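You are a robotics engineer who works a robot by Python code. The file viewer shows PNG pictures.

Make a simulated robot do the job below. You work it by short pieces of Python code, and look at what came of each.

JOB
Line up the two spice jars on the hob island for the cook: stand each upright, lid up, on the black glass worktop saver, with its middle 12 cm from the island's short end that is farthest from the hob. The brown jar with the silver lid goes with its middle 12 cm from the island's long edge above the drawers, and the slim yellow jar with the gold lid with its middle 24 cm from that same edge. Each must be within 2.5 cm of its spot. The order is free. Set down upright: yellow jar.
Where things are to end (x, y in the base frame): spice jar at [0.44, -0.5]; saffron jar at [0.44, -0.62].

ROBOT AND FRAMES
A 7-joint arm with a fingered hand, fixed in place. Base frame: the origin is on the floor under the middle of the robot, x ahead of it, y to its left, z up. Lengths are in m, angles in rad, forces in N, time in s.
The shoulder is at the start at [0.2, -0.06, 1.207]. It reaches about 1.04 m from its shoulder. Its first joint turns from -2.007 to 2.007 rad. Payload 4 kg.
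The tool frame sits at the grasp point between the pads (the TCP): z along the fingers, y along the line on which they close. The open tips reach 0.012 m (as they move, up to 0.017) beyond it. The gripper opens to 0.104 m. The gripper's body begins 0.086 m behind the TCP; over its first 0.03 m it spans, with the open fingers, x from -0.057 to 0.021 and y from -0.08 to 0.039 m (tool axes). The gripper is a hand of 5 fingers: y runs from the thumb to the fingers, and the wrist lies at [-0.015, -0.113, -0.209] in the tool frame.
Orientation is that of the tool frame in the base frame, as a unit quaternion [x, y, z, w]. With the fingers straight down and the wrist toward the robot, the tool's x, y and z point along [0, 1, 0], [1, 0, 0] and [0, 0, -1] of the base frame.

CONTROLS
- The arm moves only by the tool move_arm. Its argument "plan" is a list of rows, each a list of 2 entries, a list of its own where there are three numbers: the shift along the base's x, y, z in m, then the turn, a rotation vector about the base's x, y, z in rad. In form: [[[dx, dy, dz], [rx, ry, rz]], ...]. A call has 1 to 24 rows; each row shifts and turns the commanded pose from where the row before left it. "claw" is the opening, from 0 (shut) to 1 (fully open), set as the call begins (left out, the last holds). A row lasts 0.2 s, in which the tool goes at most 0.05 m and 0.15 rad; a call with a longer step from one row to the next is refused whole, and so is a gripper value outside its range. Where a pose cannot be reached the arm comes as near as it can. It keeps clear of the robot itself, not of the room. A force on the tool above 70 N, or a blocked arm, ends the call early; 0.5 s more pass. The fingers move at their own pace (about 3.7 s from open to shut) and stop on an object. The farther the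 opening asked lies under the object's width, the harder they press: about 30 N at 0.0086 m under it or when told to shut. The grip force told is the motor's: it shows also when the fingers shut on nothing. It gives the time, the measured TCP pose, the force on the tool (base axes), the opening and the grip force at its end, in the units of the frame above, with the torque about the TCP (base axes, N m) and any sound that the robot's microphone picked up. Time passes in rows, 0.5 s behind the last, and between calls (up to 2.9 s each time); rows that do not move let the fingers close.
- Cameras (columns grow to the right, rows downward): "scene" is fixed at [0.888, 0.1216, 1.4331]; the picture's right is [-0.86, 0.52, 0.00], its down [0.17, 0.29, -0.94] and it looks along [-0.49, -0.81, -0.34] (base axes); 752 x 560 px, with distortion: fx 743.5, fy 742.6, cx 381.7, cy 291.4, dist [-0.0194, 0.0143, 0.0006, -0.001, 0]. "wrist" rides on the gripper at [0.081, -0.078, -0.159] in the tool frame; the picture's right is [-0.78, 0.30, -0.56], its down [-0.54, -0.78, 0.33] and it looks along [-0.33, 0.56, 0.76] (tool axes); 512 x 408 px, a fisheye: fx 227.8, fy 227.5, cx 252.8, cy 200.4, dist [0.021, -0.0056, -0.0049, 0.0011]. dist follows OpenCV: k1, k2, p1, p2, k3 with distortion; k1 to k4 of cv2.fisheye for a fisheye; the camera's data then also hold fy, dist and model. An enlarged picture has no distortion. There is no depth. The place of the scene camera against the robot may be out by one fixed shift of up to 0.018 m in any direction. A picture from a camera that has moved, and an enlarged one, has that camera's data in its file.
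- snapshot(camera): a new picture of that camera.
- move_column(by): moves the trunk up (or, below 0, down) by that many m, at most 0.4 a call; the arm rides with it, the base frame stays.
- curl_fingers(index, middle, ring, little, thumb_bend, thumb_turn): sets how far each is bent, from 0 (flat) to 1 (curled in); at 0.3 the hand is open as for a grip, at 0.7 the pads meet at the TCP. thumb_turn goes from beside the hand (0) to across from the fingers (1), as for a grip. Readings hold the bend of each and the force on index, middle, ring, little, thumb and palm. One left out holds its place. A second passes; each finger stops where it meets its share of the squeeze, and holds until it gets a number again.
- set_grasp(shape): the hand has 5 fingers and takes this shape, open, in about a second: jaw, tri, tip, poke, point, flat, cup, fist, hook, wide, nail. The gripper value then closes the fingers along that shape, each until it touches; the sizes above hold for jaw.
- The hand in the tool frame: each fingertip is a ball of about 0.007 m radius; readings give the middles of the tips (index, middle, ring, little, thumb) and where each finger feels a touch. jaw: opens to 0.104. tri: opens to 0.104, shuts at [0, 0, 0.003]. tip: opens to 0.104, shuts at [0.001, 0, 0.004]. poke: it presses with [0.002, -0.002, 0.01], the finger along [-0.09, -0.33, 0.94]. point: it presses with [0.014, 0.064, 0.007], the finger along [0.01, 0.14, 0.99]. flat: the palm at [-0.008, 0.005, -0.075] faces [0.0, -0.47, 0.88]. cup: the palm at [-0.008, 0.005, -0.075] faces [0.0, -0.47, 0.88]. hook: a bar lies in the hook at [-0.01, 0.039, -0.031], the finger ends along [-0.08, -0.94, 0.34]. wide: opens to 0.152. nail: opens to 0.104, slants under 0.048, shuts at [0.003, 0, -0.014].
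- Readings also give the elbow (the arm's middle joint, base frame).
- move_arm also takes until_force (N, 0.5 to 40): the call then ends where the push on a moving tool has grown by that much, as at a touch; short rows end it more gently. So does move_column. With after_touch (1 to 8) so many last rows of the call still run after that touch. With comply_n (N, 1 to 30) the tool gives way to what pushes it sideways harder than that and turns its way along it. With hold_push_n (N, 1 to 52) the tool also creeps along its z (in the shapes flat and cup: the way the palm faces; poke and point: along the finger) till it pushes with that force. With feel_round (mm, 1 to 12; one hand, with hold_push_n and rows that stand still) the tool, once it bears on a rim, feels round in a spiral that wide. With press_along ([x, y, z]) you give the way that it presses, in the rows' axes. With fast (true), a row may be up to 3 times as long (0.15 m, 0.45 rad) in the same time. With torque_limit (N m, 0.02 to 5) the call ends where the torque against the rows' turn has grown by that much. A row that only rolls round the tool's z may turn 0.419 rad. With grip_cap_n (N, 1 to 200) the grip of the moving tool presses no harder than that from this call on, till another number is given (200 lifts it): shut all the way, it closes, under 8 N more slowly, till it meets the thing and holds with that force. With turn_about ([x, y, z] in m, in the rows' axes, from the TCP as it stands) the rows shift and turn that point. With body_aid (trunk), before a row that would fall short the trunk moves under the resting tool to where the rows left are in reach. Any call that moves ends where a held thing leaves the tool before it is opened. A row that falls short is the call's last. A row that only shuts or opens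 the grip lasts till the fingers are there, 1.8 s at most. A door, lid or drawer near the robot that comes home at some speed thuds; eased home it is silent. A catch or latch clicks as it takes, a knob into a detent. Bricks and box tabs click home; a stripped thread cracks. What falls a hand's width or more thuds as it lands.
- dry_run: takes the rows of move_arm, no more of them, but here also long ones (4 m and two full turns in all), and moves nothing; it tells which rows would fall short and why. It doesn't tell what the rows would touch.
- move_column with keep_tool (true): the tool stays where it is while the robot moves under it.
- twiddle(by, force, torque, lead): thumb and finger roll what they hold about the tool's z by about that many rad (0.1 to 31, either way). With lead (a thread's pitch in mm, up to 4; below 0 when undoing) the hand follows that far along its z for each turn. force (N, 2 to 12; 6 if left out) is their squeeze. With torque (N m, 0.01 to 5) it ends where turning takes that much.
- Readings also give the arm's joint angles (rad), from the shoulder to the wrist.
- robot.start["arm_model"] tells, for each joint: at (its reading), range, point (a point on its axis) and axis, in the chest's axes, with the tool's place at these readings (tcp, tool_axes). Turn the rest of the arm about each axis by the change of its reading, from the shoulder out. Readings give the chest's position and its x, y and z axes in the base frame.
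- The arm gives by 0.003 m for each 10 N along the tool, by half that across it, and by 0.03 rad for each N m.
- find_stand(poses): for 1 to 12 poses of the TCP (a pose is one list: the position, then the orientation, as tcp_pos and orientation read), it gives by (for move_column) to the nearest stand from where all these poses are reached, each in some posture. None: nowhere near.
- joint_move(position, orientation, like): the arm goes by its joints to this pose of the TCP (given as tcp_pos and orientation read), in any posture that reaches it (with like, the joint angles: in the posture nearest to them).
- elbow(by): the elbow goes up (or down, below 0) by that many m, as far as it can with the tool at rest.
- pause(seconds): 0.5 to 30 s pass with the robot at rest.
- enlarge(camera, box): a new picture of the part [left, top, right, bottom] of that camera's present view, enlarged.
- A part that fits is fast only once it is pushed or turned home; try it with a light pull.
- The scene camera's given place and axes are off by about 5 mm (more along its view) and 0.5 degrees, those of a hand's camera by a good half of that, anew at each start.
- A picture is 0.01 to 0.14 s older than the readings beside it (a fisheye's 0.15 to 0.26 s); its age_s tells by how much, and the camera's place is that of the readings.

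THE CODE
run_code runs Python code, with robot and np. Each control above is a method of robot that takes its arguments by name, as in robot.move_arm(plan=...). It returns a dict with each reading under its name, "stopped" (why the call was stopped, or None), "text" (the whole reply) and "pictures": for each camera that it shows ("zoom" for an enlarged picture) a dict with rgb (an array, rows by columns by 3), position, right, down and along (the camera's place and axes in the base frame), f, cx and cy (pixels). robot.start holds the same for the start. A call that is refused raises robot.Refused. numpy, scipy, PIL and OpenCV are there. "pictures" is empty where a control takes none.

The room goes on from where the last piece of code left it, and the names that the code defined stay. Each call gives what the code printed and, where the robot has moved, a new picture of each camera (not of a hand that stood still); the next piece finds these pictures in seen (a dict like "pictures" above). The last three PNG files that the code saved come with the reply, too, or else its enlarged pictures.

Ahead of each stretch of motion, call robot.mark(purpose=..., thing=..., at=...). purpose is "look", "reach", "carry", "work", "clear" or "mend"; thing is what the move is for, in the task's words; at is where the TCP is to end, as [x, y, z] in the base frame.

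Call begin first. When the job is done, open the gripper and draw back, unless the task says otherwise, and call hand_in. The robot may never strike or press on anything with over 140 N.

Request:
begin()

```text
The code runs in /workdir/runs/start0.
clock: 0.0
tcp_pos: [0.2325, -0.3853, 1.2612]
orientation: [0.707, 0.707, 0.001, 0.0]
wrist_force: [-0.9, -0.1, 0.2]
wrist_torque: [-0.03, 0.0, 0.03]
grip_width: 0.1037
gripper_force: 0.2
shape: jaw
bend: [0.3, 0.3, 0.3, 0.3, 0.3, 0.97]
finger forces: [0.1, 0.0, 0.0, 0.1, 0.0, 0.0]
fingertips: [[0.0061, 0.0582, 0.0025], [-0.0105, 0.0592, 0.0035], [-0.0279, 0.0594, -0.0002], [-0.0432, 0.0569, -0.0192], [-0.0007, -0.0588, 0.0017]]
joint angles: [1.019, -0.103, -0.737, 2.194, 0.606, 1.222, -2.021]
elbow: [0.1698, -0.0623, 1.6318]
trunk travel left (down, up): [-0.742, 0.168]
chest position: [0.2008, -0.0007, 1.2065]
chest axes: [[1.0, 0.0004, -0.0004], [-0.0004, 1.0, 0.0006], [0.0004, -0.0006, 1.0]]
at 0 s; pictures: scene, wrist
```

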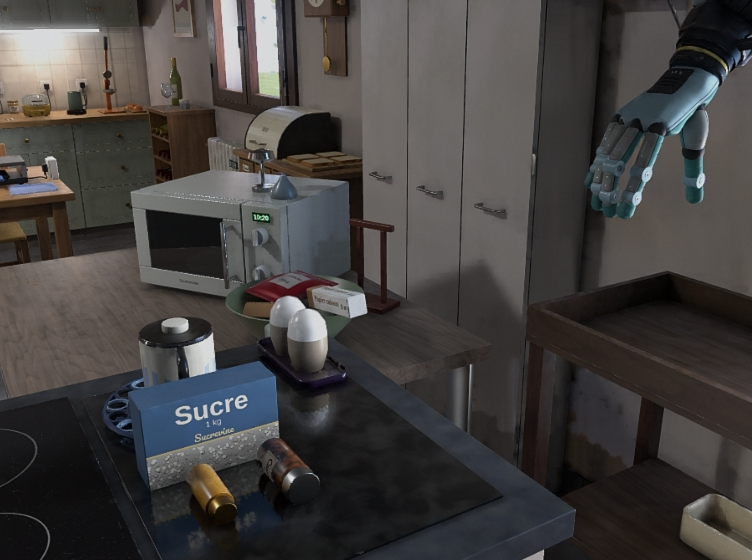

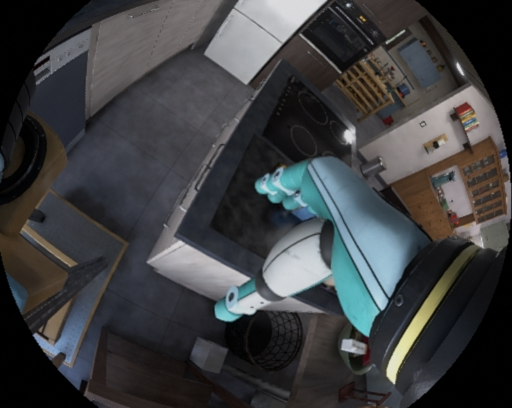

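```python
from PIL import Image
s=robot.start
for k,v in s.items():
    if k not in('pictures','text'): print(k,v)
for c,p in s['pictures'].items():
    print(c,{k:v for k,v in p.items() if k!='rgb'})
r=robot.enlarge(camera='scene',box=[160,410,340,545])
print(r['text']); print({k:v for k,v in r['pictures']['zoom'].items() if k!='rgb'}, r['pictures']['zoom']['rgb'].shape)
Z1=r['pictures']['zoom']
r=robot.enlarge(camera='scene',box=[60,280,600,560]); Z2=r['pictures']['zoom']
r=robot.enlarge(camera='wrist',box=[130,40,400,320]); Z3=r['pictures']['zoom']
```

```text
stopped None
clock 0.0
tcp_pos [0.2325, -0.3853, 1.2612]
orientation [0.707, 0.707, 0.001, 0.0]
wrist_force [-0.9, -0.1, 0.2]
wrist_torque [-0.03, 0.0, 0.03]
grip_width 0.1037
gripper_force 0.2
shape jaw
bend [0.3, 0.3, 0.3, 0.3, 0.3, 0.97]
finger forces [0.1, 0.0, 0.0, 0.1, 0.0, 0.0]
fingertips [[0.0061, 0.0582, 0.0025], [-0.0105, 0.0592, 0.0035], [-0.0279, 0.0594, -0.0002], [-0.0432, 0.0569, -0.0192], [-0.0007, -0.0588, 0.0017]]
joint angles [1.019, -0.103, -0.737, 2.194, 0.606, 1.222, -2.021]
elbow [0.1698, -0.0623, 1.6318]
trunk travel left (down, up) [-0.742, 0.168]
chest position [0.2008, -0.0007, 1.2065]
chest axes [[1.0, 0.0004, -0.0004], [-0.0004, 1.0, 0.0006], [0.0004, -0.0006, 1.0]]
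arm_model {'at': [1.01997, -0.10228, -0.73635, 2.19353, 0.60615, 1.22173, -2.02074], 'range': [[-1.95477, 1.95477], [-0.31416, 2.70526], [-2.56563, 2.56563], [0.03491, 2.56563], [-2.86234, 2.86234], [-2.00713, 2.00713], [-3.00197, 3.00197]], 'point': [[-0.0004, -0.0594, -0.0995], [-0.0005, -0.0593, 0.0005], [-0.0073, -0.0482, 0.127], [-0.0307, -0.0614, 0.4253], [-0.0513, -0.1833, 0.397], [-0.082, -0.3998, 0.2645], [-0.0399, -0.3998, 0.2086]], 'axis': [[0.0004, -0.0006, -1.0], [0.8521, 0.5233, 0.0], [-0.0538, 0.0876, 0.9947], [0.981, -0.1815, 0.069], [-0.1202, -0.8467, -0.5183], [0.7193, -0.4341, 0.5424], [0.6019, -0.0004, -0.7986]], 'slides': [False, False, False, False, False, False, False], 'tcp': [0.0315, -0.3849, 0.0553], 'tool_axes': [[-0.0004, 1.0, -0.0008], [1.0, 0.0004, 0.0001], [0.0001, -0.0008, -1.0]]}
scene {'position': array([0.888 , 0.1216, 1.4331]), 'right': array([-0.8556,  0.5177,  0.    ]), 'down': array([ 0.1737,  0.2871, -0.942 ]), 'along': array([-0.4876, -0.806 , -0.3356]), 'f': 743.5, 'cx': 381.7, 'cy': 291.4, 'fy': 742.6, 'dist': array([-0.0194,  0.0143,  0.0006, -0.001 ,  0.    ]), 'model': 'radial', 'age_s': 0.111}
wrist {'position': array([ 0.1554, -0.3051,  1.42  ]), 'right': array([ 0.2967, -0.7764,  0.556 ]), 'down': array([-0.7773, -0.5345, -0.3317]), 'along': array([ 0.5548, -0.3337, -0.7622]), 'f': 227.8, 'cx': 252.8, 'cy': 200.4, 'fy': 227.5, 'dist': array([ 0.021 , -0.0056, -0.0049,  0.0011]), 'model': 'fisheye', 'age_s': 0.207}
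4.13 times; it has an f, cx and cy of its own
{'position': array([0.888 , 0.1216, 1.4331]), 'right': array([-0.8556,  0.5177,  0.    ]), 'down': array([ 0.1737,  0.2871, -0.942 ]), 'along': array([-0.4876, -0.806 , -0.3356]), 'f': 3073.5, 'cx': 920.9, 'cy': -490.9, 'age_s': 0.111} (561, 752, 3)
at 0 s; pictures: 002_zoom.png, 003_zoom.png, 004_zoom.png
```

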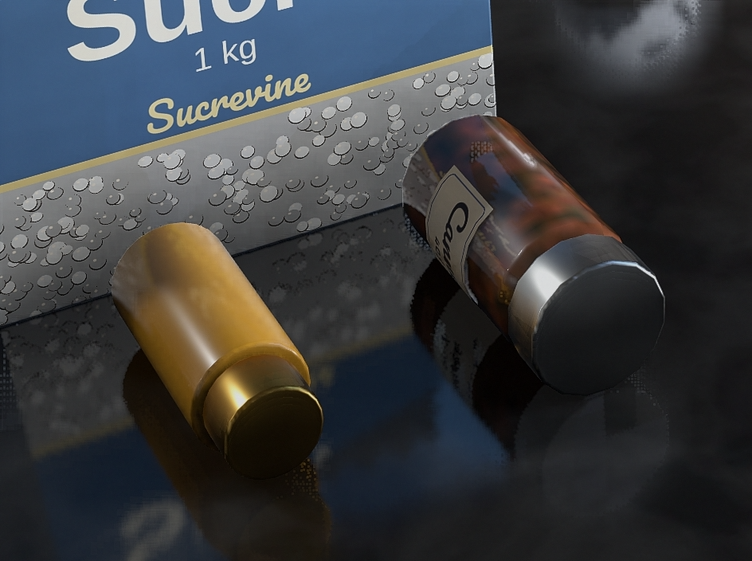

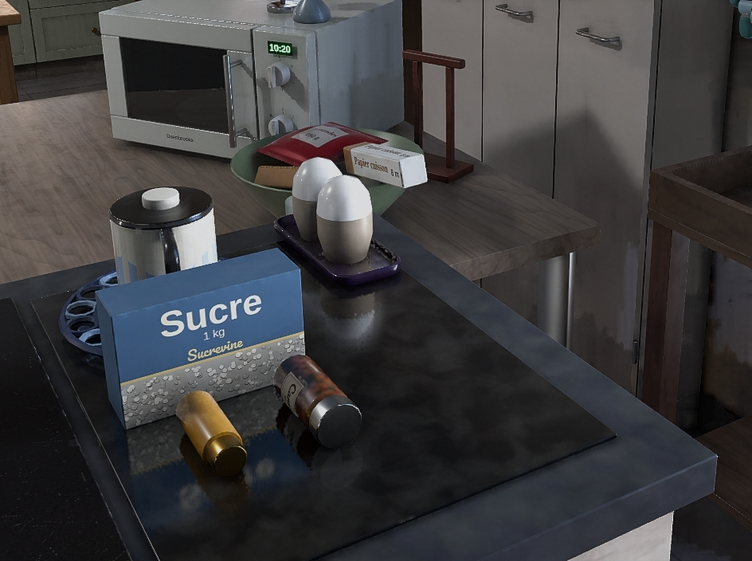

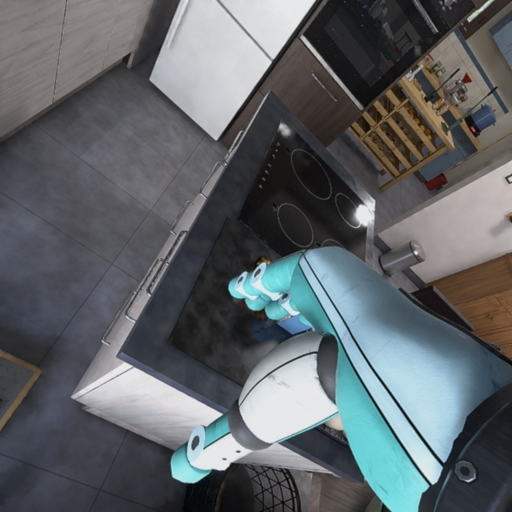

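```python
import cv2
from scipy.spatial.transform import Rotation as Rot
np.set_printoptions(precision=4,suppress=True)
def ray(p,u,v):
    f=p['f'];fy=p.get('fy',f)
    K=np.array([[f,0,p['cx']],[0,fy,p['cy']],[0,0,1.]])
    pt=np.array([[[u,v]]],float)
    if p.get('model')=='fisheye': x,y=cv2.fisheye.undistortPoints(pt,K,np.array(p['dist']))[0,0]
    elif p.get('model'): x,y=cv2.undistortPoints(pt,K,np.array(p['dist']))[0,0]
    else: x,y=(u-p['cx'])/f,(v-p['cy'])/fy
    d=x*np.array(p['right'])+y*np.array(p['down'])+np.array(p['along'])
    return np.array(p['position']),d/np.linalg.norm(d)
def proj(p,P):
    P=np.atleast_2d(P)-np.array(p['position'])
    c=np.stack([P@p['right'],P@p['down'],P@p['along']],1)
    f=p['f'];fy=p.get('fy',f)
    K=np.array([[f,0,p['cx']],[0,fy,p['cy']],[0,0,1.]])
    if p.get('model')=='fisheye': return cv2.fisheye.projectPoints(c[None],np.zeros(3),np.zeros(3),K,np.array(p['dist']))[0][0]
    if p.get('model'): return cv2.projectPoints(c,np.zeros(3),np.zeros(3),K,np.array(p['dist']))[0][:,0]
    return np.stack([f*c[:,0]/c[:,2]+p['cx'],fy*c[:,1]/c[:,2]+p['cy']],1)
def atz(p,u,v,z):
    o,d=ray(p,u,v);return o+d*(z-o[2])/d[2]
def tri(*rs):
    A=sum(np.eye(3)-np.outer(d,d) for o,d in rs);b=sum((np.eye(3)-np.outer(d,d))@o for o,d in rs)
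    X=np.linalg.solve(A,b);return X,[np.linalg.norm(np.cross(X-o,d)) for o,d in rs]
print(tri(ray(Z2,717,456),ray(Z3,117,356)))
print(tri(ray(Z2,617,435),ray(Z3,168,342)))
for z in (0.88,0.9,0.92,0.94,0.96): print(z,atz(Z2,717,456,z),atz(Z3,117,356,z))
r=robot.enlarge(camera='wrist',box=[160,180,260,280]); Z4=r['pictures']['zoom']
r=robot.enlarge(camera='wrist',box=[230,130,330,230]); Z5=r['pictures']['zoom']
r=robot.enlarge(camera='scene',box=[470,460,600,560]); Z6=r['pictures']['zoom']
```

```text
(array([ 0.3197, -0.3796,  0.9047]), [np.float64(0.002922295312058721), np.float64(0.0029222953120587557)])
(array([ 0.3814, -0.4419,  0.9137]), [np.float64(0.0023178207519571723), np.float64(0.002317820751957332)])
0.88 [ 0.2937 -0.4063  0.88  ] [ 0.3258 -0.3805  0.88  ]
0.9 [ 0.3152 -0.3873  0.9   ] [ 0.3195 -0.3777  0.9   ]
0.92 [ 0.3367 -0.3682  0.92  ] [ 0.3132 -0.3749  0.92  ]
0.94 [ 0.3582 -0.3491  0.94  ] [ 0.3069 -0.3721  0.94  ]
0.96 [ 0.3797 -0.33    0.96  ] [ 0.3006 -0.3693  0.96  ]
at 0 s; pictures: 005_zoom.png, 006_zoom.png, 007_zoom.png
```

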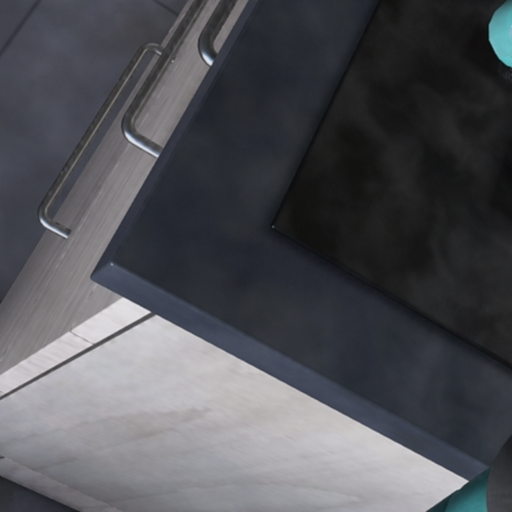

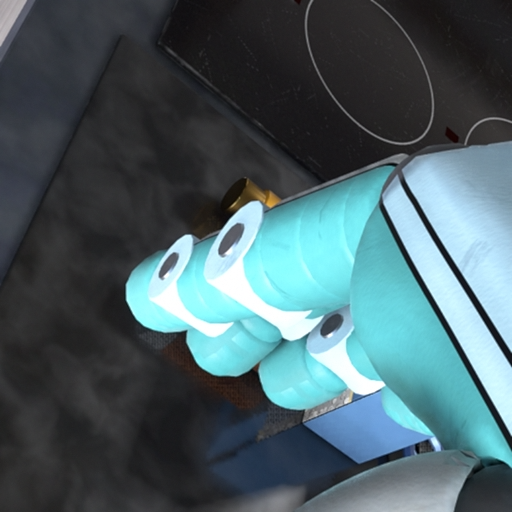

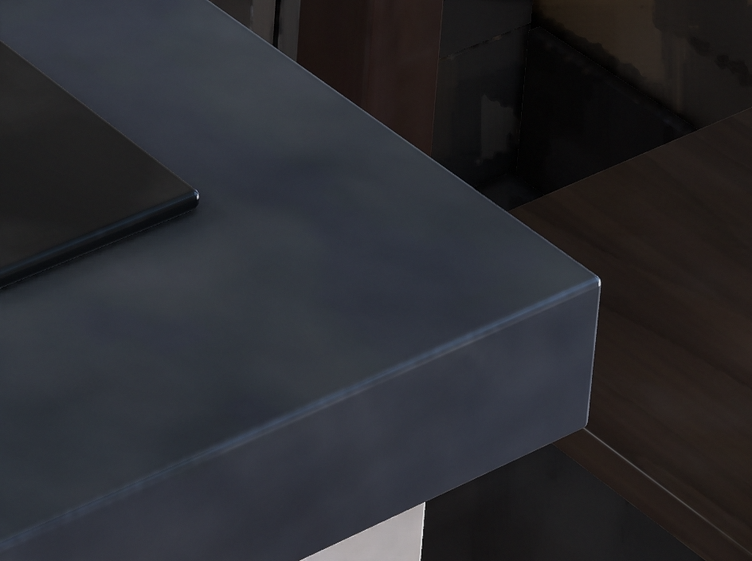

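```python
print(tri(ray(Z6,599,281),ray(Z4,110,263)))
print(tri(ray(Z6,198,193),ray(Z4,273,227)))
print('ylid',tri(ray(Z1,273,433),ray(Z5,234,195)))
for zt in (0.905,0.91):
    print(zt)
    print('box bottom L,R',atz(Z2,126,429,zt),atz(Z1,0,328,zt),atz(Z1,400,205,zt),atz(Z2,107,397,zt))
    print('y lid',atz(Z1,273,433,zt+0.0175),'y bottom',atz(Z1,168,278,zt+0.0175))
    print('b lid',atz(Z1,598,328,zt+0.022),'b bottom',atz(Z1,466,177,zt+0.022))
    print('tray',atz(Z2,400,275,zt),atz(Z2,340,286,zt),atz(Z2,275,228,zt))
r=robot.enlarge(camera='scene',box=[570,90,730,230]); Z7=r['pictures']['zoom']
R0=Rot.from_quat(s['orientation']).as_matrix()
tips=np.array(s['fingertips'])@R0.T+s['tcp_pos']
im=Z7['rgb'].copy()
for u,v in proj(Z7,tips): cv2.circle(im,(int(u),int(v)),4,(255,0,0),-1); print(u,v)
Image.fromarray(im).save('a.png')
r=robot.enlarge(camera='scene',box=[175,450,255,535]); Z8=r['pictures']['zoom'];Image.fromarray(np.clip(255*(Z8['rgb']/255.)**0.6,0,255).astype('uint8')).save('b.png')
r=robot.enlarge(camera='scene',box=[245,428,335,510]); Z9=r['pictures']['zoom'];Image.fromarray(np.clip(255*(Z9['rgb']/255.)**0.6,0,255).astype('uint8')).save('c.png')
```

```text
(array([ 0.3251, -0.3794,  0.9092]), [np.float64(0.0005522211935802027), np.float64(0.0005522211935802646)])
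(array([ 0.3807, -0.442 ,  0.914 ]), [np.float64(0.0014431362645082916), np.float64(0.0014431362645082157)])
ylid (array([ 0.6818, -0.5546,  0.9323]), [np.float64(0.0034637966129668616), np.float64(0.0034637966129671383)])
0.905
box bottom L,R [ 0.7319 -0.676   0.905 ] [ 0.7215 -0.6748  0.905 ] [ 0.5962 -0.6758  0.905 ] [ 0.7336 -0.735   0.905 ]
y lid [ 0.6776 -0.5623  0.9225] y bottom [ 0.6784 -0.648   0.9225]
b lid [ 0.5848 -0.5547  0.927 ] b bottom [ 0.5852 -0.6467  0.927 ]
tray [ 0.3851 -0.8145  0.905 ] [ 0.4555 -0.8252  0.905 ] [ 0.4565 -1.0122  0.905 ]
0.91
box bottom L,R [ 0.7334 -0.6685  0.91  ] [ 0.7231 -0.6673  0.91  ] [ 0.599  -0.6682  0.91  ] [ 0.735  -0.7269  0.91  ]
y lid [ 0.6796 -0.5556  0.9275] y bottom [ 0.6804 -0.6404  0.9275]
b lid [ 0.5878 -0.5481  0.932 ] b bottom [ 0.5882 -0.6391  0.932 ]
tray [ 0.3899 -0.8057  0.91  ] [ 0.4596 -0.8162  0.91  ] [ 0.4606 -1.0014  0.91  ]
291.84136029044066 478.96299440827414
238.4352780646775 470.6281162688231
188.47676708178722 444.17529991001095
158.7131621535034 362.2623904690435
565.9378709809037 421.17813097784585
at 0 s; pictures: a.png, b.png, c.png
```

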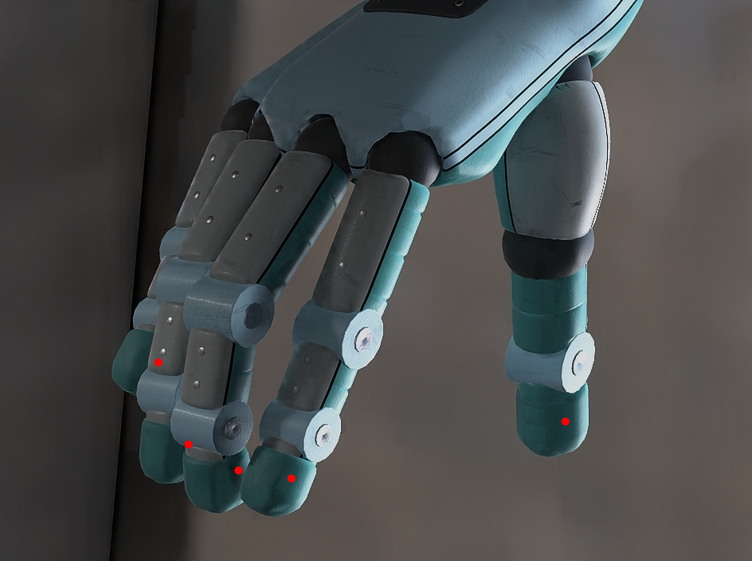

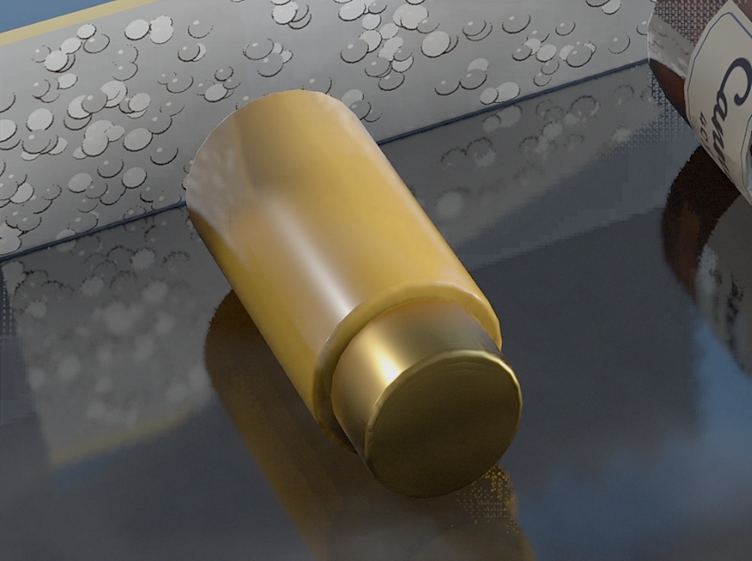

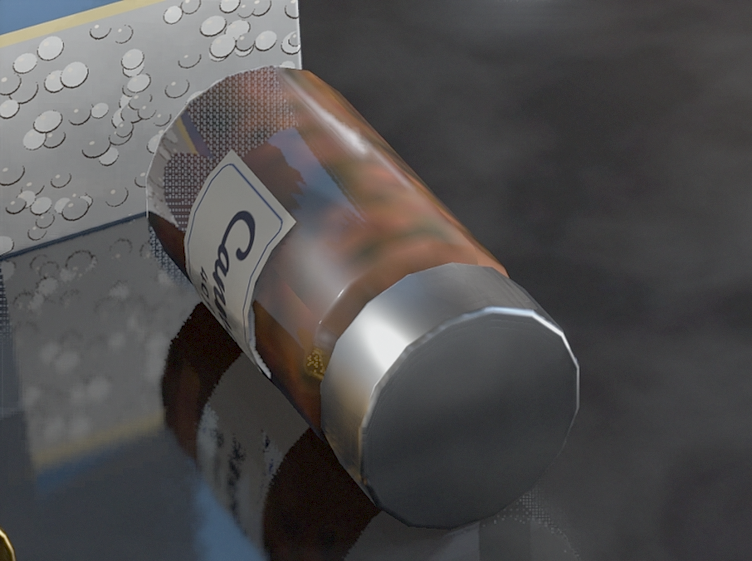

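```python
from scipy.optimize import least_squares
def circ(c,ax,r,n=180):
    ax=np.array(ax,float);ax/=np.linalg.norm(ax)
    e1=np.cross(ax,[0.3,0.1,1]);e1/=np.linalg.norm(e1);e2=np.cross(ax,e1)
    t=np.linspace(0,2*np.pi,n)[:,None];return c+r*(np.cos(t)*e1+np.sin(t)*e2)
def circres(p,pts,c,ax,r):
    out=[]
    for u,v in pts:
        o,d=ray(p,u,v);X=o+d*((c-o)@ax)/(d@ax);out.append(np.linalg.norm(X-c)-r)
    return out
def sideres(p,pts,c,ax,r):
    out=[]
    for u,v in pts:
        o,d=ray(p,u,v);n=np.cross(d,ax);n/=np.linalg.norm(n);out.append(abs((c-o)@n)-r)
    return out
def fy_(q,zt):
    x,y,th,r,L,rl,Lb=q;ax=np.array([np.sin(th),np.cos(th),0]);b=np.array([x,y,zt+r])
    return circres(Z8,[(187,190),(198,150),(232,110),(290,90),(330,97)],b,ax,r)+sideres(Z8,[(200,235),(260,334),(310,414),(370,135),(430,222),(485,300)],b,ax,r)+circres(Z8,[(364,445),(385,390),(440,352),(495,355),(521,400),(500,460),(430,497),(385,485)],b+ax*L,ax,rl)+circres(Z8,[(315,385),(345,320),(420,282),(480,298)],b+ax*Lb,ax,r)
def fb_(q,zt):
    x,y,th,r,L,rl,Lb=q;ax=np.array([np.sin(th),np.cos(th),0]);b=np.array([x,y,zt+r])
    return circres(Z9,[(146,185),(160,135),(195,95),(240,72),(280,66)],b,ax,r)+sideres(Z9,[(190,280),(250,355),(300,413),(350,105),(420,178),(490,255)],b,ax,r)+circres(Z9,[(360,450),(375,395),(410,342),(490,308),(560,330),(579,390),(555,465),(500,513),(440,528),(380,507)],b+ax*L,ax,rl)+circres(Z9,[(321,410),(335,355),(370,303),(450,264),(495,268)],b+ax*Lb,ax,rl)
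for zt in (0.905,0.912):
    a=least_squares(fy_,[0.68,-0.645,0,0.018,0.085,0.015,0.07],args=(zt,));print('Y',zt,a.x,np.abs(a.fun).max())
    a=least_squares(fb_,[0.585,-0.645,0,0.022,0.095,0.021,0.08],args=(zt,));print('B',zt,a.x,np.abs(a.fun).max())
# box height
o,d=ray(Z2,111,318);print('box top',o+d*(-0.676-o[1])/d[1]); o,d=ray(Z2,301,268);print(o+d*(-0.676-o[1])/d[1])
Rd=Rot.from_matrix(np.array([[0,1,0],[1,0,0],[0,0,-1.]]).T)
def Rpick(a): return Rot.from_euler('x',-a,degrees=True)*Rd
def Rplace(a,yaw): return Rot.from_euler('z',yaw,degrees=True)*Rot.from_euler('x',90,degrees=True)*Rpick(a)
def rows_long(p,R,wps):
    out=[]
    for q,S in wps:
        out.append([list(map(float,np.array(q)-p)),list(map(float,(S*R.inv()).as_rotvec()))]);p=np.array(q);R=S
    return out
p0=np.array(s['tcp_pos']);Rs=Rot.from_quat(s['orientation'])
print(Rpick(30).as_matrix())
for yaw in (-45,-70,-90,-110):
    w=[([0.678,-0.54,1.03],Rpick(30)),([0.678,-0.59,0.93],Rpick(30)),([0.678,-0.56,1.03],Rpick(30)),([0.44,-0.62,1.02],Rplace(30,yaw)),([0.44,-0.62,0.96],Rplace(30,yaw))]
    r=robot.dry_run(plan=rows_long(p0,Rs,w));print(yaw,{k:v for k,v in r.items() if k!='pictures'})
```

```text
Y 0.905 [ 0.6775 -0.6502 -0.0047  0.017   0.087   0.014   0.0697] 0.0003759937957288871
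B 0.905 [ 0.5849 -0.6483 -0.0109  0.021   0.0927  0.021   0.0774] 0.0008015346167184155
Y 0.912 [ 0.6803 -0.64   -0.0047  0.0167  0.0859  0.0138  0.0688] 0.0003710097532561088
B 0.912 [ 0.5889 -0.6381 -0.0109  0.0208  0.0914  0.0207  0.0763] 0.0007909094934442362
box top [ 0.733  -0.676   1.0139]
[ 0.5618 -0.676   1.0166]
[[ 0.     1.     0.   ]
 [ 0.866  0.    -0.5  ]
 [-0.5    0.    -0.866]]
-45 {'stopped': None, 'text': 'every row is in reach\nfingertips at the last pose, as now bent (base frame): [[0.485, -0.657, 0.964], [0.48, -0.663, 0.949], [0.472, -0.672, 0.936], [0.453, -0.687, 0.933], [0.399, -0.577, 0.959]]', 'every row is in reach': '', 'fingertips at the last pose, as now bent (base frame)': [[0.485, -0.657, 0.964], [0.48, -0.663, 0.949], [0.472, -0.672, 0.936], [0.453, -0.687, 0.933], [0.399, -0.577, 0.959]]}
-70 {'stopped': None, 'text': 'every row is in reach\nfingertips at the last pose, as now bent (base frame): [[0.465, -0.673, 0.964], [0.458, -0.676, 0.949], [0.447, -0.681, 0.936], [0.424, -0.687, 0.933], [0.421, -0.564, 0.959]]', 'every row is in reach': '', 'fingertips at the last pose, as now bent (base frame)': [[0.465, -0.673, 0.964], [0.458, -0.676, 0.949], [0.447, -0.681, 0.936], [0.424, -0.687, 0.933], [0.421, -0.564, 0.959]]}
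-90 {'stopped': None, 'text': 'every row is in reach\nfingertips at the last pose, as now bent (base frame): [[0.445, -0.678, 0.964], [0.438, -0.679, 0.949], [0.426, -0.679, 0.936], [0.402, -0.677, 0.933], [0.441, -0.561, 0.959]]', 'every row is in reach': '', 'fingertips at the last pose, as now bent (base frame)': [[0.445, -0.678, 0.964], [0.438, -0.679, 0.949], [0.426, -0.679, 0.936], [0.402, -0.677, 0.933], [0.441, -0.561, 0.959]]}
-110 {'stopped': None, 'text': 'would fall short: row 5 (row 5: joint 5 at its end (1 is at the shoulder); short by 0.022 m and 0.0 rad; another posture of the arm reaches the last pose; with body_aid the robot looks for a place from which the rows are in reach)\nfingertips at the last pose, as now bent (base frame): [[0.425, -0.677, 0.964], [0.418, -0.675, 0.949], [0.406, -0.671, 0.936], [0.385, -0.661, 0.933], [0.461, -0.565, 0.959]]', 'would fall short': 'row 5 (row 5: joint 5 at its end (1 is at the shoulder); short by 0.022 m and 0.0 rad; another posture of the arm reaches the last pose; with body_aid the robot looks for a place from which the rows are in reach)', 'fingertips at the last pose, as now bent (base frame)': [[0.425, -0.677, 0.964], [0.418, -0.675, 0.949], [0.406, -0.671, 0.936], [0.385, -0.661, 0.933], [0.461, -0.565, 0.959]]}
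at 0 s; pictures: scene, wrist
```

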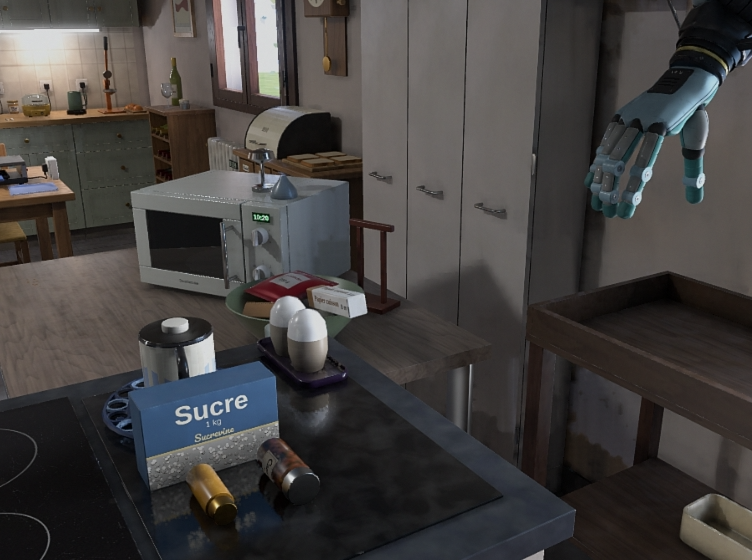

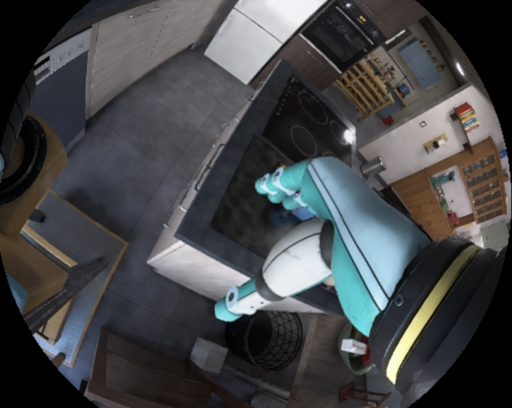

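```python
M=s['arm_model'];CH=np.array(s['chest position']);CA=np.array(s['chest axes']).T
lo,hi=np.array(M['range']).T
def fk(q,ch=None):
    ch=CH if ch is None else ch
    R=np.eye(3);t=np.zeros(3);pts=[];axs=[]
    for i in range(7):
        p=np.array(M['point'][i]);a=np.array(M['axis'][i]);a/=np.linalg.norm(a)
        pts.append(ch+CA@(R@p+t));axs.append(CA@R@a)
        Ri=Rot.from_rotvec(a*(q[i]-M['at'][i])).as_matrix()
        t=t+R@(p-Ri@p);R=R@Ri
    return ch+CA@(R@M['tcp']+t),CA@R@np.array(M['tool_axes']).T,np.array(pts),np.array(axs)
def ik(q,p,R):
    q=np.array(q,float)
    for _ in range(20):
        x,S,pts,axs=fk(q);e=np.r_[p-x,(R*Rot.from_matrix(S).inv()).as_rotvec()]
        J=np.vstack([np.cross(axs,x-pts).T,axs.T]);q+=J.T@np.linalg.solve(J@J.T+1e-5*np.eye(6),e)
    return q
def sim(q,p,R,wps):
    for P,S in wps:
        P=np.array(P);rv=(S*R.inv()).as_rotvec()
        for t in np.linspace(0,1,25)[1:]: q=ik(q,p+t*(P-p),Rot.from_rotvec(t*rv)*R)
        p,R=P,S;print(P,q.round(2),'elbow',fk(q)[2][3].round(2),'wrist',fk(q)[2][5].round(2))
    return q
for yaw in (-20,-45,-70):
    print(yaw)
    w=[([0.678,-0.54,1.03],Rpick(30)),([0.678,-0.59,0.93],Rpick(30)),([0.678,-0.56,1.03],Rpick(30)),([0.44,-0.62,1.02],Rplace(30,yaw)),([0.44,-0.62,0.96],Rplace(30,yaw)),([0.44,-0.5,0.96],Rplace(30,yaw))]
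    sim(s['joint angles'],p0,Rs,w)
```

```text
-20
[ 0.678 -0.54   1.03 ] [ 0.53  0.71 -0.37  1.9   2.22  0.43 -3.01] elbow [ 0.45 -0.23  1.5 ] wrist [ 0.56 -0.45  1.22]
[ 0.678 -0.59   0.93 ] [ 0.59  0.96 -0.39  1.75  2.31  0.54 -3.08] elbow [ 0.5  -0.28  1.42] wrist [ 0.56 -0.5   1.12]
[ 0.678 -0.56   1.03 ] [ 0.58  0.73 -0.35  1.85  2.15  0.42 -2.96] elbow [ 0.45 -0.24  1.5 ] wrist [ 0.56 -0.47  1.22]
[ 0.44 -0.62  1.02] [ 1.35  1.16 -0.23  1.19  1.17  1.67 -1.24] elbow [ 0.28 -0.46  1.34] wrist [ 0.27 -0.76  1.11]
[ 0.44 -0.62  0.96] [ 1.36  1.27 -0.22  1.13  1.18  1.64 -1.28] elbow [ 0.28 -0.47  1.29] wrist [ 0.27 -0.76  1.05]
[ 0.44 -0.5   0.96] [ 1.3   1.08 -0.22  1.65  1.19  1.49 -1.57] elbow [ 0.3  -0.44  1.37] wrist [ 0.27 -0.64  1.05]
-45
[ 0.678 -0.54   1.03 ] [ 0.53  0.71 -0.37  1.9   2.22  0.43 -3.01] elbow [ 0.45 -0.23  1.5 ] wrist [ 0.56 -0.45  1.22]
[ 0.678 -0.59   0.93 ] [ 0.59  0.96 -0.39  1.75  2.31  0.54 -3.08] elbow [ 0.5  -0.28  1.42] wrist [ 0.56 -0.5   1.12]
[ 0.678 -0.56   1.03 ] [ 0.58  0.73 -0.35  1.85  2.15  0.42 -2.96] elbow [ 0.45 -0.24  1.5 ] wrist [ 0.56 -0.47  1.22]
[ 0.44 -0.62  1.02] [ 1.4   1.   -0.19  1.58  1.43  1.36 -1.32] elbow [ 0.26 -0.43  1.4 ] wrist [ 0.23 -0.67  1.11]
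[ 0.44 -0.62  0.96] [ 1.41  1.11 -0.17  1.53  1.45  1.34 -1.39] elbow [ 0.26 -0.45  1.36] wrist [ 0.23 -0.67  1.05]
[ 0.44 -0.5   0.96] [ 1.4   0.99 -0.15  1.95  1.53  1.29 -1.68] elbow [ 0.26 -0.43  1.41] wrist [ 0.23 -0.55  1.05]
-70
[ 0.678 -0.54   1.03 ] [ 0.53  0.71 -0.37  1.9   2.22  0.43 -3.01] elbow [ 0.45 -0.23  1.5 ] wrist [ 0.56 -0.45  1.22]
[ 0.678 -0.59   0.93 ] [ 0.59  0.96 -0.39  1.75  2.31  0.54 -3.08] elbow [ 0.5  -0.28  1.42] wrist [ 0.56 -0.5   1.12]
[ 0.678 -0.56   1.03 ] [ 0.58  0.73 -0.35  1.85  2.15  0.42 -2.96] elbow [ 0.45 -0.24  1.5 ] wrist [ 0.56 -0.47  1.22]
[ 0.44 -0.62  1.02] [ 1.45  0.87 -0.09  1.92  1.84  1.11 -1.51] elbow [ 0.24 -0.41  1.45] wrist [ 0.22 -0.58  1.11]
[ 0.44 -0.62  0.96] [ 1.46  1.   -0.08  1.87  1.89  1.13 -1.6 ] elbow [ 0.24 -0.44  1.4 ] wrist [ 0.22 -0.58  1.05]
[ 0.44 -0.5   0.96] [ 1.45  0.93 -0.07  2.23  2.01  1.22 -1.89] elbow [ 0.24 -0.42  1.43] wrist [ 0.22 -0.46  1.05]
at 0 s; pictures: none, as the robot has not moved
```

```python
last=s
def cur(): return np.array(last['tcp_pos']),Rot.from_quat(last['orientation'])
def show(r):
    global last;last=r
    for k in ('stopped','clock','tcp_pos','orientation','wrist_force','wrist_torque','grip_width','gripper_force','bend','finger forces','fingertips','joint angles','elbow'):
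        if k in r: print(k,r[k])
    for k in r:
        if k not in s and k not in('pictures','text'): print('*',k,r[k])
def bez(P,t):
    P=[np.array(x,float) for x in P]
    while len(P)>1: P=[(1-t)*a+t*b for a,b in zip(P[:-1],P[1:])]
    return P[0]
def path(ctrl,R1,vmax=0.04,wmax=0.13,rwin=(0,1),start=None,nmin=3):
    p,R=start or cur();rv=(R1*R.inv()).as_rotvec()
    for n in range(nmin,80):
        u=np.linspace(0,1,n+1);t=0.35*u+0.65*(3*u**2-2*u**3)
        P=np.array([bez([p]+list(ctrl),x) for x in t]);w=np.clip((t-rwin[0])/(rwin[1]-rwin[0]),0,1)
        dP=np.diff(P,axis=0);dw=np.diff(w)
        if np.linalg.norm(dP,axis=1).max()<=vmax and dw.max()*np.linalg.norm(rv)<=wmax: break
    return [[a.tolist(),(b*rv).tolist()] for a,b in zip(dP,dw)]
pre=[0.679,-0.555,1.01]
robot.mark(purpose='reach',thing='slim yellow jar with the gold lid',at=[0.679,-0.593,0.93])
show(robot.set_grasp(shape='tri'))
pl=path([[0.62,-0.48,1.17],pre],Rpick(28),vmax=0.047);print(len(pl))
d=robot.dry_run(plan=pl);print(d['text'])
if 'every row is in reach' in d['text']: show(robot.move_arm(plan=pl,claw=0.62))
```

```text
stopped None
clock 0.9
tcp_pos [0.2316, -0.3871, 1.2614]
orientation [0.707, 0.707, 0.001, -0.001]
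wrist_force [-0.4, -0.3, 0.1]
wrist_torque [0.01, 0.0, -0.03]
grip_width 0.1021
gripper_force 0.1
bend [0.31, 0.3, 0.92, 0.92, 0.3, 0.97]
finger forces [0.0, 0.0, 0.1, 0.0, 0.0, 0.0]
fingertips [[0.0079, 0.0583, 0.0036], [-0.0092, 0.0586, 0.0043], [-0.0253, -0.0078, -0.0501], [-0.0371, -0.0089, -0.0547], [-0.0007, -0.0588, 0.0017]]
joint angles [1.021, -0.101, -0.737, 2.192, 0.606, 1.223, -2.019]
elbow [0.1704, -0.0653, 1.6352]
17
every row is in reach
fingertips at the last pose, as now bent (base frame): [[0.738, -0.548, 1.003], [0.739, -0.563, 1.011], [0.672, -0.552, 1.066], [0.67, -0.559, 1.075], [0.621, -0.555, 1.008]]
stopped None
clock 5.7
tcp_pos [0.68, -0.5537, 1.0087]
orientation [0.685, 0.686, -0.171, 0.172]
wrist_force [-0.6, 0.1, 0.3]
wrist_torque [0.01, 0.04, -0.02]
grip_width 0.0659
gripper_force 0.1
bend [0.45, 0.45, 0.95, 0.96, 0.44, 0.99]
finger forces [0.0, 0.0, 0.1, 0.0, 0.0, 0.1]
fingertips [[0.0082, 0.0394, 0.0039], [-0.0091, 0.0395, 0.0031], [-0.0253, -0.0066, -0.0554], [-0.0358, -0.0086, -0.0626], [0.0004, -0.0402, 0.0026]]
joint angles [0.501, 0.784, -0.459, 1.845, 2.122, 0.497, -2.864]
elbow [0.4764, -0.2281, 1.4837]
* joints allow a turn about the tool's z of [0.524, -3.142]
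at 6 s; pictures: scene, wrist
```

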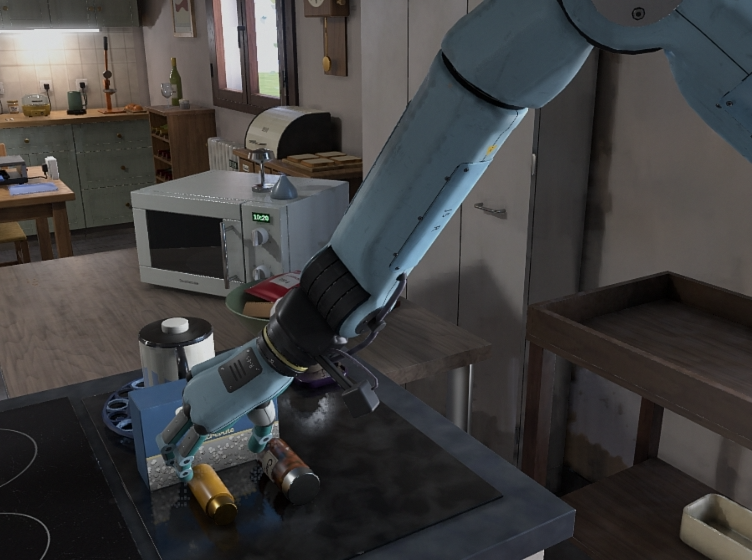

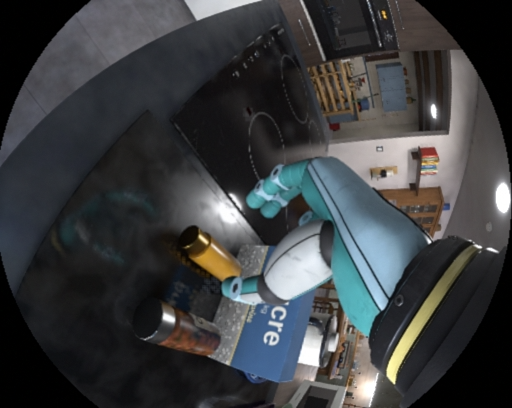

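```python
def zoom(cam,box,name=None,g=0.6):
    z=robot.enlarge(camera=cam,box=box)['pictures']['zoom']
    if name: Image.fromarray(np.clip(255*(z['rgb']/255.)**g,0,255).astype('uint8')).save(name)
    return z
W1=seen['wrist']
Wa=zoom('wrist',[165,210,260,305],'a.png');Wb=zoom('wrist',[125,275,235,380],'b.png');Wc=zoom('wrist',[120,80,206,166],'c.png')
```

```text
at 6 s; pictures: a.png, b.png, c.png
```

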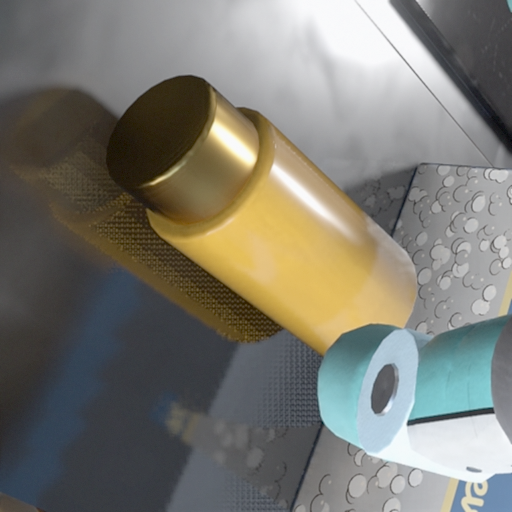

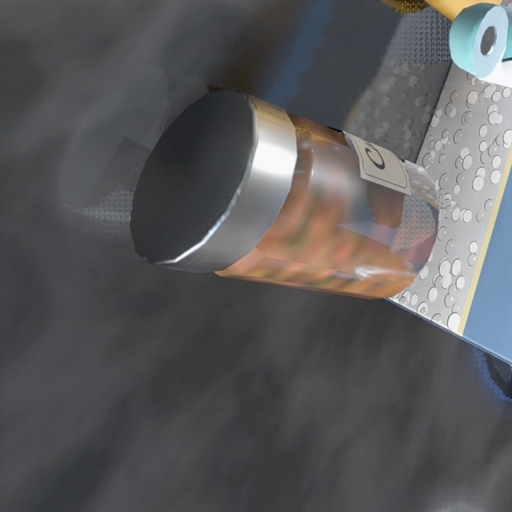

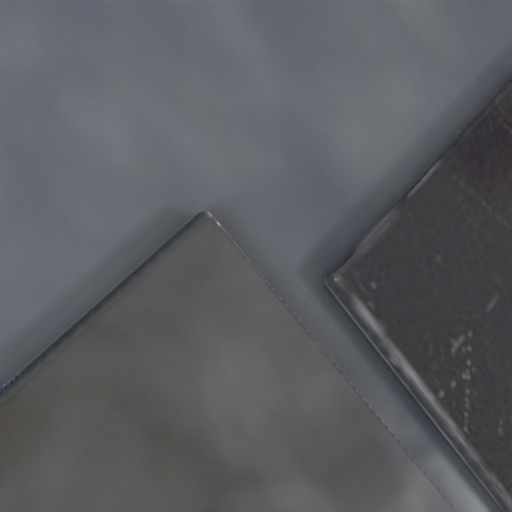

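```python
print('glass corner',tri(ray(Wc,207,212),ray(Z5,121,36)))
print('hob corner',tri(ray(Wc,329,279),ray(Z5,159,45)))
print('ylid ww',tri(ray(Wa,160,133),ray(Z5,234,195)),'ws',tri(ray(Wa,160,133),ray(Z8,443,424)))
print('blid ws',tri(ray(Wb,193,177),ray(Z9,470,418)))
print('box corner',tri(ray(Wa,420,163),ray(Z2,126,429)))
def fyw(q,zt=None):
    x,y,th,z=q;r,L,rl,Lb=0.017,0.087,0.014,0.0697;ax=np.array([np.sin(th),np.cos(th),0]);b=np.array([x,y,z+r])
    return circres(Wa,[(416,280),(412,310)],b,ax,r)+sideres(Wa,[(290,138),(350,197),(400,249),(170,245),(240,296),(310,346)],b,ax,r)+circres(Wa,[(107,160),(118,122),(150,88),(190,75),(213,100),(200,138),(170,170),(130,190)],b+ax*L,ax,rl)
def fbw(q,zt=None):
    x,y,th,z=q;r,L,rl,Lb=0.021,0.0927,0.021,0.0774;ax=np.array([np.sin(th),np.cos(th),0]);b=np.array([x,y,z+r])
    return circres(Wb,[(439,205),(432,250),(405,290)],b,ax,r)+sideres(Wb,[(310,121),(400,158),(240,279),(350,296)],b,ax,r)+circres(Wb,[(131,220),(145,160),(180,113),(225,89),(255,125),(243,180),(205,240),(160,264)],b+ax*L,ax,rl)
for f in(fyw,fbw):
    a=least_squares(f,[0.68 if f is fyw else 0.585,-0.645,0,0.905]);print(a.x,np.abs(a.fun).max())
p,R=cur();tips=R.apply(last['fingertips'])+p
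print(tips);print(proj(Wa,tips[4]))
Wd=zoom('wrist',[200,160,350,310]);im=Wd['rgb'].copy()
for u,v in proj(Wd,tips): cv2.circle(im,(int(u),int(v)),3,(255,0,0),-1)
Image.fromarray(im).save('a.png')
Sd=zoom('scene',[130,380,330,530]);im=np.clip(255*(Sd['rgb']/255.)**0.6,0,255).astype('uint8')
for u,v in proj(Sd,tips): cv2.circle(im,(int(u),int(v)),3,(255,0,0),-1)
Image.fromarray(im).save('b.png')
```

```text
glass corner (array([ 0.7523, -0.4395,  0.9217]), [np.float64(0.0011955630571911914), np.float64(0.0011955630571911153)])
hob corner (array([ 0.7629, -0.4642,  0.9274]), [np.float64(0.0022490766636934774), np.float64(0.002249076663693866)])
ylid ww (array([ 0.6793, -0.5542,  0.9367]), [np.float64(0.0015104408613667685), np.float64(0.0015104408613668368)]) ws (array([ 0.6804, -0.5563,  0.9292]), [np.float64(0.0019009247725348091), np.float64(0.0019009247725347565)])
blid ws (array([ 0.5845, -0.556 ,  0.9263]), [np.float64(0.0004989742536186303), np.float64(0.0004989742536186158)])
box corner (array([ 0.7347, -0.6649,  0.9159]), [np.float64(0.0029774992200193974), np.float64(0.0029774992200193866)])
[ 0.6804 -0.6407 -0.0026  0.9171] 0.0009142593091294483
[ 0.5876 -0.6391 -0.0036  0.9164] 0.0009279275312071011
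[[ 0.7194 -0.5482  1.0014]
 [ 0.7195 -0.5631  1.0103]
 [ 0.6733 -0.5499  1.0695]
 [ 0.6713 -0.5558  1.0808]
 [ 0.6398 -0.5546  1.0062]]
[[367.505  370.6466]]
at 6 s; pictures: a.png, b.png
```

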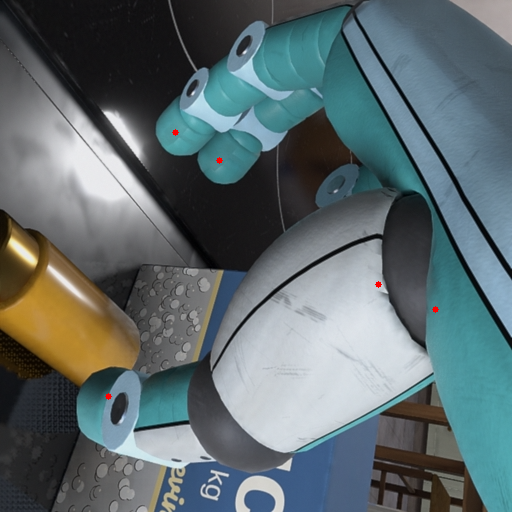

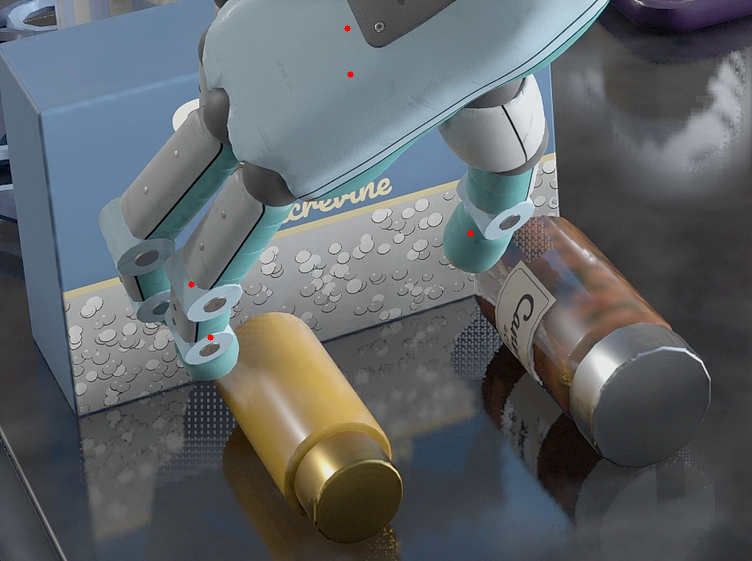

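```python
Rw0=Rs;Rw1=cur()[1];tips0=Rs.apply(s['fingertips'])+p0;tips1=tips.copy()
def adj(p,dt,dr,Rt=None):
    q={k:v for k,v in p.items() if k!='rgb'}
    if Rt is not None: dt=Rt.apply(dt);dr=Rt.apply(dr)
    q['position']=np.array(p['position'])+dt;D=Rot.from_rotvec(dr)
    for k in('right','down','along'): q[k]=D.apply(np.array(p[k]))
    return q
def ba(x):
    st,sr,wt,wr=x[0:3],x[3:6],x[6:9],x[9:12];zg=x[12];th=x[13]
    S=lambda p:adj(p,st,sr);A=lambda p:adj(p,wt,wr,Rw0);B=lambda p:adj(p,wt,wr,Rw1)
    out=list(st/0.009)+list(sr/0.008)+list(wt/0.003)+list(wr/0.005)+[(th-0.005)/0.001]
    def pt(p,X,uv,sg=0.001):
        o,d=ray(p,*uv);out.extend(np.cross(np.array(X)-o,d)/sg)
    ic=[x[14],x[15],zg-th];out+=[(x[14]-0.32)/0.003,(x[15]+0.38)/0.003]
    pt(S(Z6),ic,(599,281));pt(A(Z4),ic,(110,263))
    g1=[x[16],x[17],zg];pt(S(Z6),g1,(198,191));pt(A(Z4),g1,(273,227))
    g2=[x[18],x[17],zg];pt(B(Wc),g2,(207,212));pt(A(Z5),g2,(121,36),0.0015)
    bc=[x[19],x[20],zg];pt(B(Wa),bc,(420,163));pt(S(Sd),bc,(78,416))
    for i,uv in ((0,(276,484)),(1,(215,481)),(4,(551,424))): pt(S(Z7),tips0[i],uv,0.002)
    for i,uv in ((0,(208,354)),(4,(472,246))): pt(S(Sd),tips1[i],uv,0.002)
    for i,uv in ((0,(181,131)),(1,(222,160)),(4,(110,402))): pt(B(Wd),tips1[i],uv,0.002)
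    X,Y,t,r,L,rl=x[21:27];ax=np.array([np.sin(t),np.cos(t),0]);b=np.array([X,Y,zg+r]);z8=S(Z8);wa=B(Wa)
    o=circres(z8,[(187,190),(198,150),(232,110),(290,90),(330,97)],b,ax,r)+sideres(z8,[(200,235),(260,334),(310,414),(370,135),(430,222),(485,300)],b,ax,r)+circres(z8,[(364,445),(385,390),(440,352),(495,355),(521,400),(500,460),(430,497),(385,485)],b+ax*L,ax,rl)
    o+=circres(wa,[(416,280),(412,310)],b,ax,r)+sideres(wa,[(290,138),(350,197),(400,249),(170,245),(240,296),(310,346)],b,ax,r)+circres(wa,[(107,160),(118,122),(150,88),(190,75),(213,100),(200,138),(170,170),(130,190)],b+ax*L,ax,rl)
    X,Y,t,r,L,rl=x[27:33];ax=np.array([np.sin(t),np.cos(t),0]);b=np.array([X,Y,zg+r]);z9=S(Z9);wb=B(Wb)
    o+=circres(z9,[(146,185),(160,135),(195,95),(240,72),(280,66)],b,ax,r)+sideres(z9,[(190,280),(250,355),(300,413),(350,105),(420,178),(490,255)],b,ax,r)+circres(z9,[(360,450),(375,395),(410,342),(490,308),(560,330),(579,390),(555,465),(500,513),(440,528),(380,507)],b+ax*L,ax,rl)
    o+=circres(wb,[(439,205),(432,250),(405,290)],b,ax,r)+sideres(wb,[(310,121),(400,158),(240,279),(350,296)],b,ax,r)+circres(wb,[(131,220),(145,160),(180,113),(225,89),(255,125),(243,180),(205,240),(160,264)],b+ax*L,ax,rl)
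    return np.r_[out,np.array(o)/0.001]
x0=np.r_[np.zeros(12),0.915,0.005,0.32,-0.38,0.38,-0.44,0.755,0.735,-0.665,0.68,-0.64,0,0.017,0.087,0.014,0.587,-0.64,0,0.021,0.093,0.021]
a=least_squares(ba,x0,x_scale=0.003);sd=np.sqrt(np.diag(np.linalg.inv(a.jac.T@a.jac)));BA=a.x
print(a.cost);print(BA[:12]);print(BA[12:21],sd[12]);print(BA[21:27],sd[21:27]);print(BA[27:])
```

```text
6.885814733154893
[-0.0017  0.0048  0.0022 -0.0061 -0.004  -0.0005 -0.0004  0.0003  0.002
  0.001   0.003  -0.0006]
[ 0.9164  0.0052  0.3236 -0.3782  0.3792 -0.4401  0.7554  0.7342 -0.6662] 0.0015067677317813122
[ 0.6797 -0.6398 -0.0016  0.0169  0.0865  0.0136] [0.001  0.0023 0.0073 0.0003 0.0011 0.0003]
[ 0.588  -0.638  -0.0049  0.0207  0.0923  0.0206]
at 6 s; pictures: none, as the robot has not moved
```

```python
ZERO=[[0,0,0],[0,0,0]]
g=[0.680,-0.593,0.9355]
robot.mark(purpose='reach',thing='slim yellow jar with the gold lid',at=g)
show(robot.move_arm(plan=path([g],Rpick(28),vmax=0.02)))
if last['stopped'] is None and np.linalg.norm(last['wrist_force'])<3 and max(last['finger forces'])<1 and np.linalg.norm(cur()[0]-g)<0.004:
    show(robot.move_arm(plan=[ZERO]*2,claw=0.0,grip_cap_n=15))
Wa2=zoom('wrist',[190,150,350,330],'a.png');Sa2=zoom('scene',[150,440,290,545],'b.png')
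```

```text
stopped None
clock 7.5
tcp_pos [0.6813, -0.5924, 0.9366]
orientation [0.685, 0.686, -0.171, 0.172]
wrist_force [-0.3, -0.4, 0.7]
wrist_torque [0.01, -0.02, 0.01]
grip_width 0.0659
gripper_force 0.1
bend [0.45, 0.45, 0.95, 0.96, 0.44, 0.99]
finger forces [0.0, 0.1, 0.0, 0.0, 0.0, 0.0]
fingertips [[0.0082, 0.0394, 0.0039], [-0.0091, 0.0395, 0.0031], [-0.0253, -0.0066, -0.0554], [-0.0358, -0.0086, -0.0626], [0.0004, -0.0402, 0.0026]]
joint angles [0.44, 1.026, -0.637, 1.726, 2.194, 0.674, -2.789]
elbow [0.5325, -0.2426, 1.3976]
* joints allow a turn about the tool's z of [0.524, -2.967]
stopped None
clock 10.2
tcp_pos [0.6815, -0.5925, 0.9369]
orientation [0.685, 0.686, -0.171, 0.172]
wrist_force [-0.5, -0.2, 1.0]
wrist_torque [-0.01, -0.04, 0.03]
grip_width 0.0236
gripper_force 14.9
bend [0.61, 0.62, 1.0, 1.0, 0.58, 1.0]
finger forces [6.7, 8.8, 0.0, 0.1, 15.5, 0.1]
fingertips [[0.0089, 0.0183, 0.0042], [-0.0094, 0.0173, 0.004], [-0.0249, -0.0064, -0.0631], [-0.0358, -0.0069, -0.0686], [0.0003, -0.0247, 0.0034]]
joint angles [0.44, 1.026, -0.637, 1.726, 2.196, 0.674, -2.791]
elbow [0.531, -0.242, 1.3988]
* mean force [-0.04, -0.18, 0.34]
* touch [[0.0093, 0.0139, 0.004], [-0.0079, 0.013, 0.0056], None, None, [-0.0002, -0.0202, 0.003]]
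* joints allow a turn about the tool's z of [0.524, -2.967]
at 10 s; pictures: scene, wrist, a.png, b.png
```

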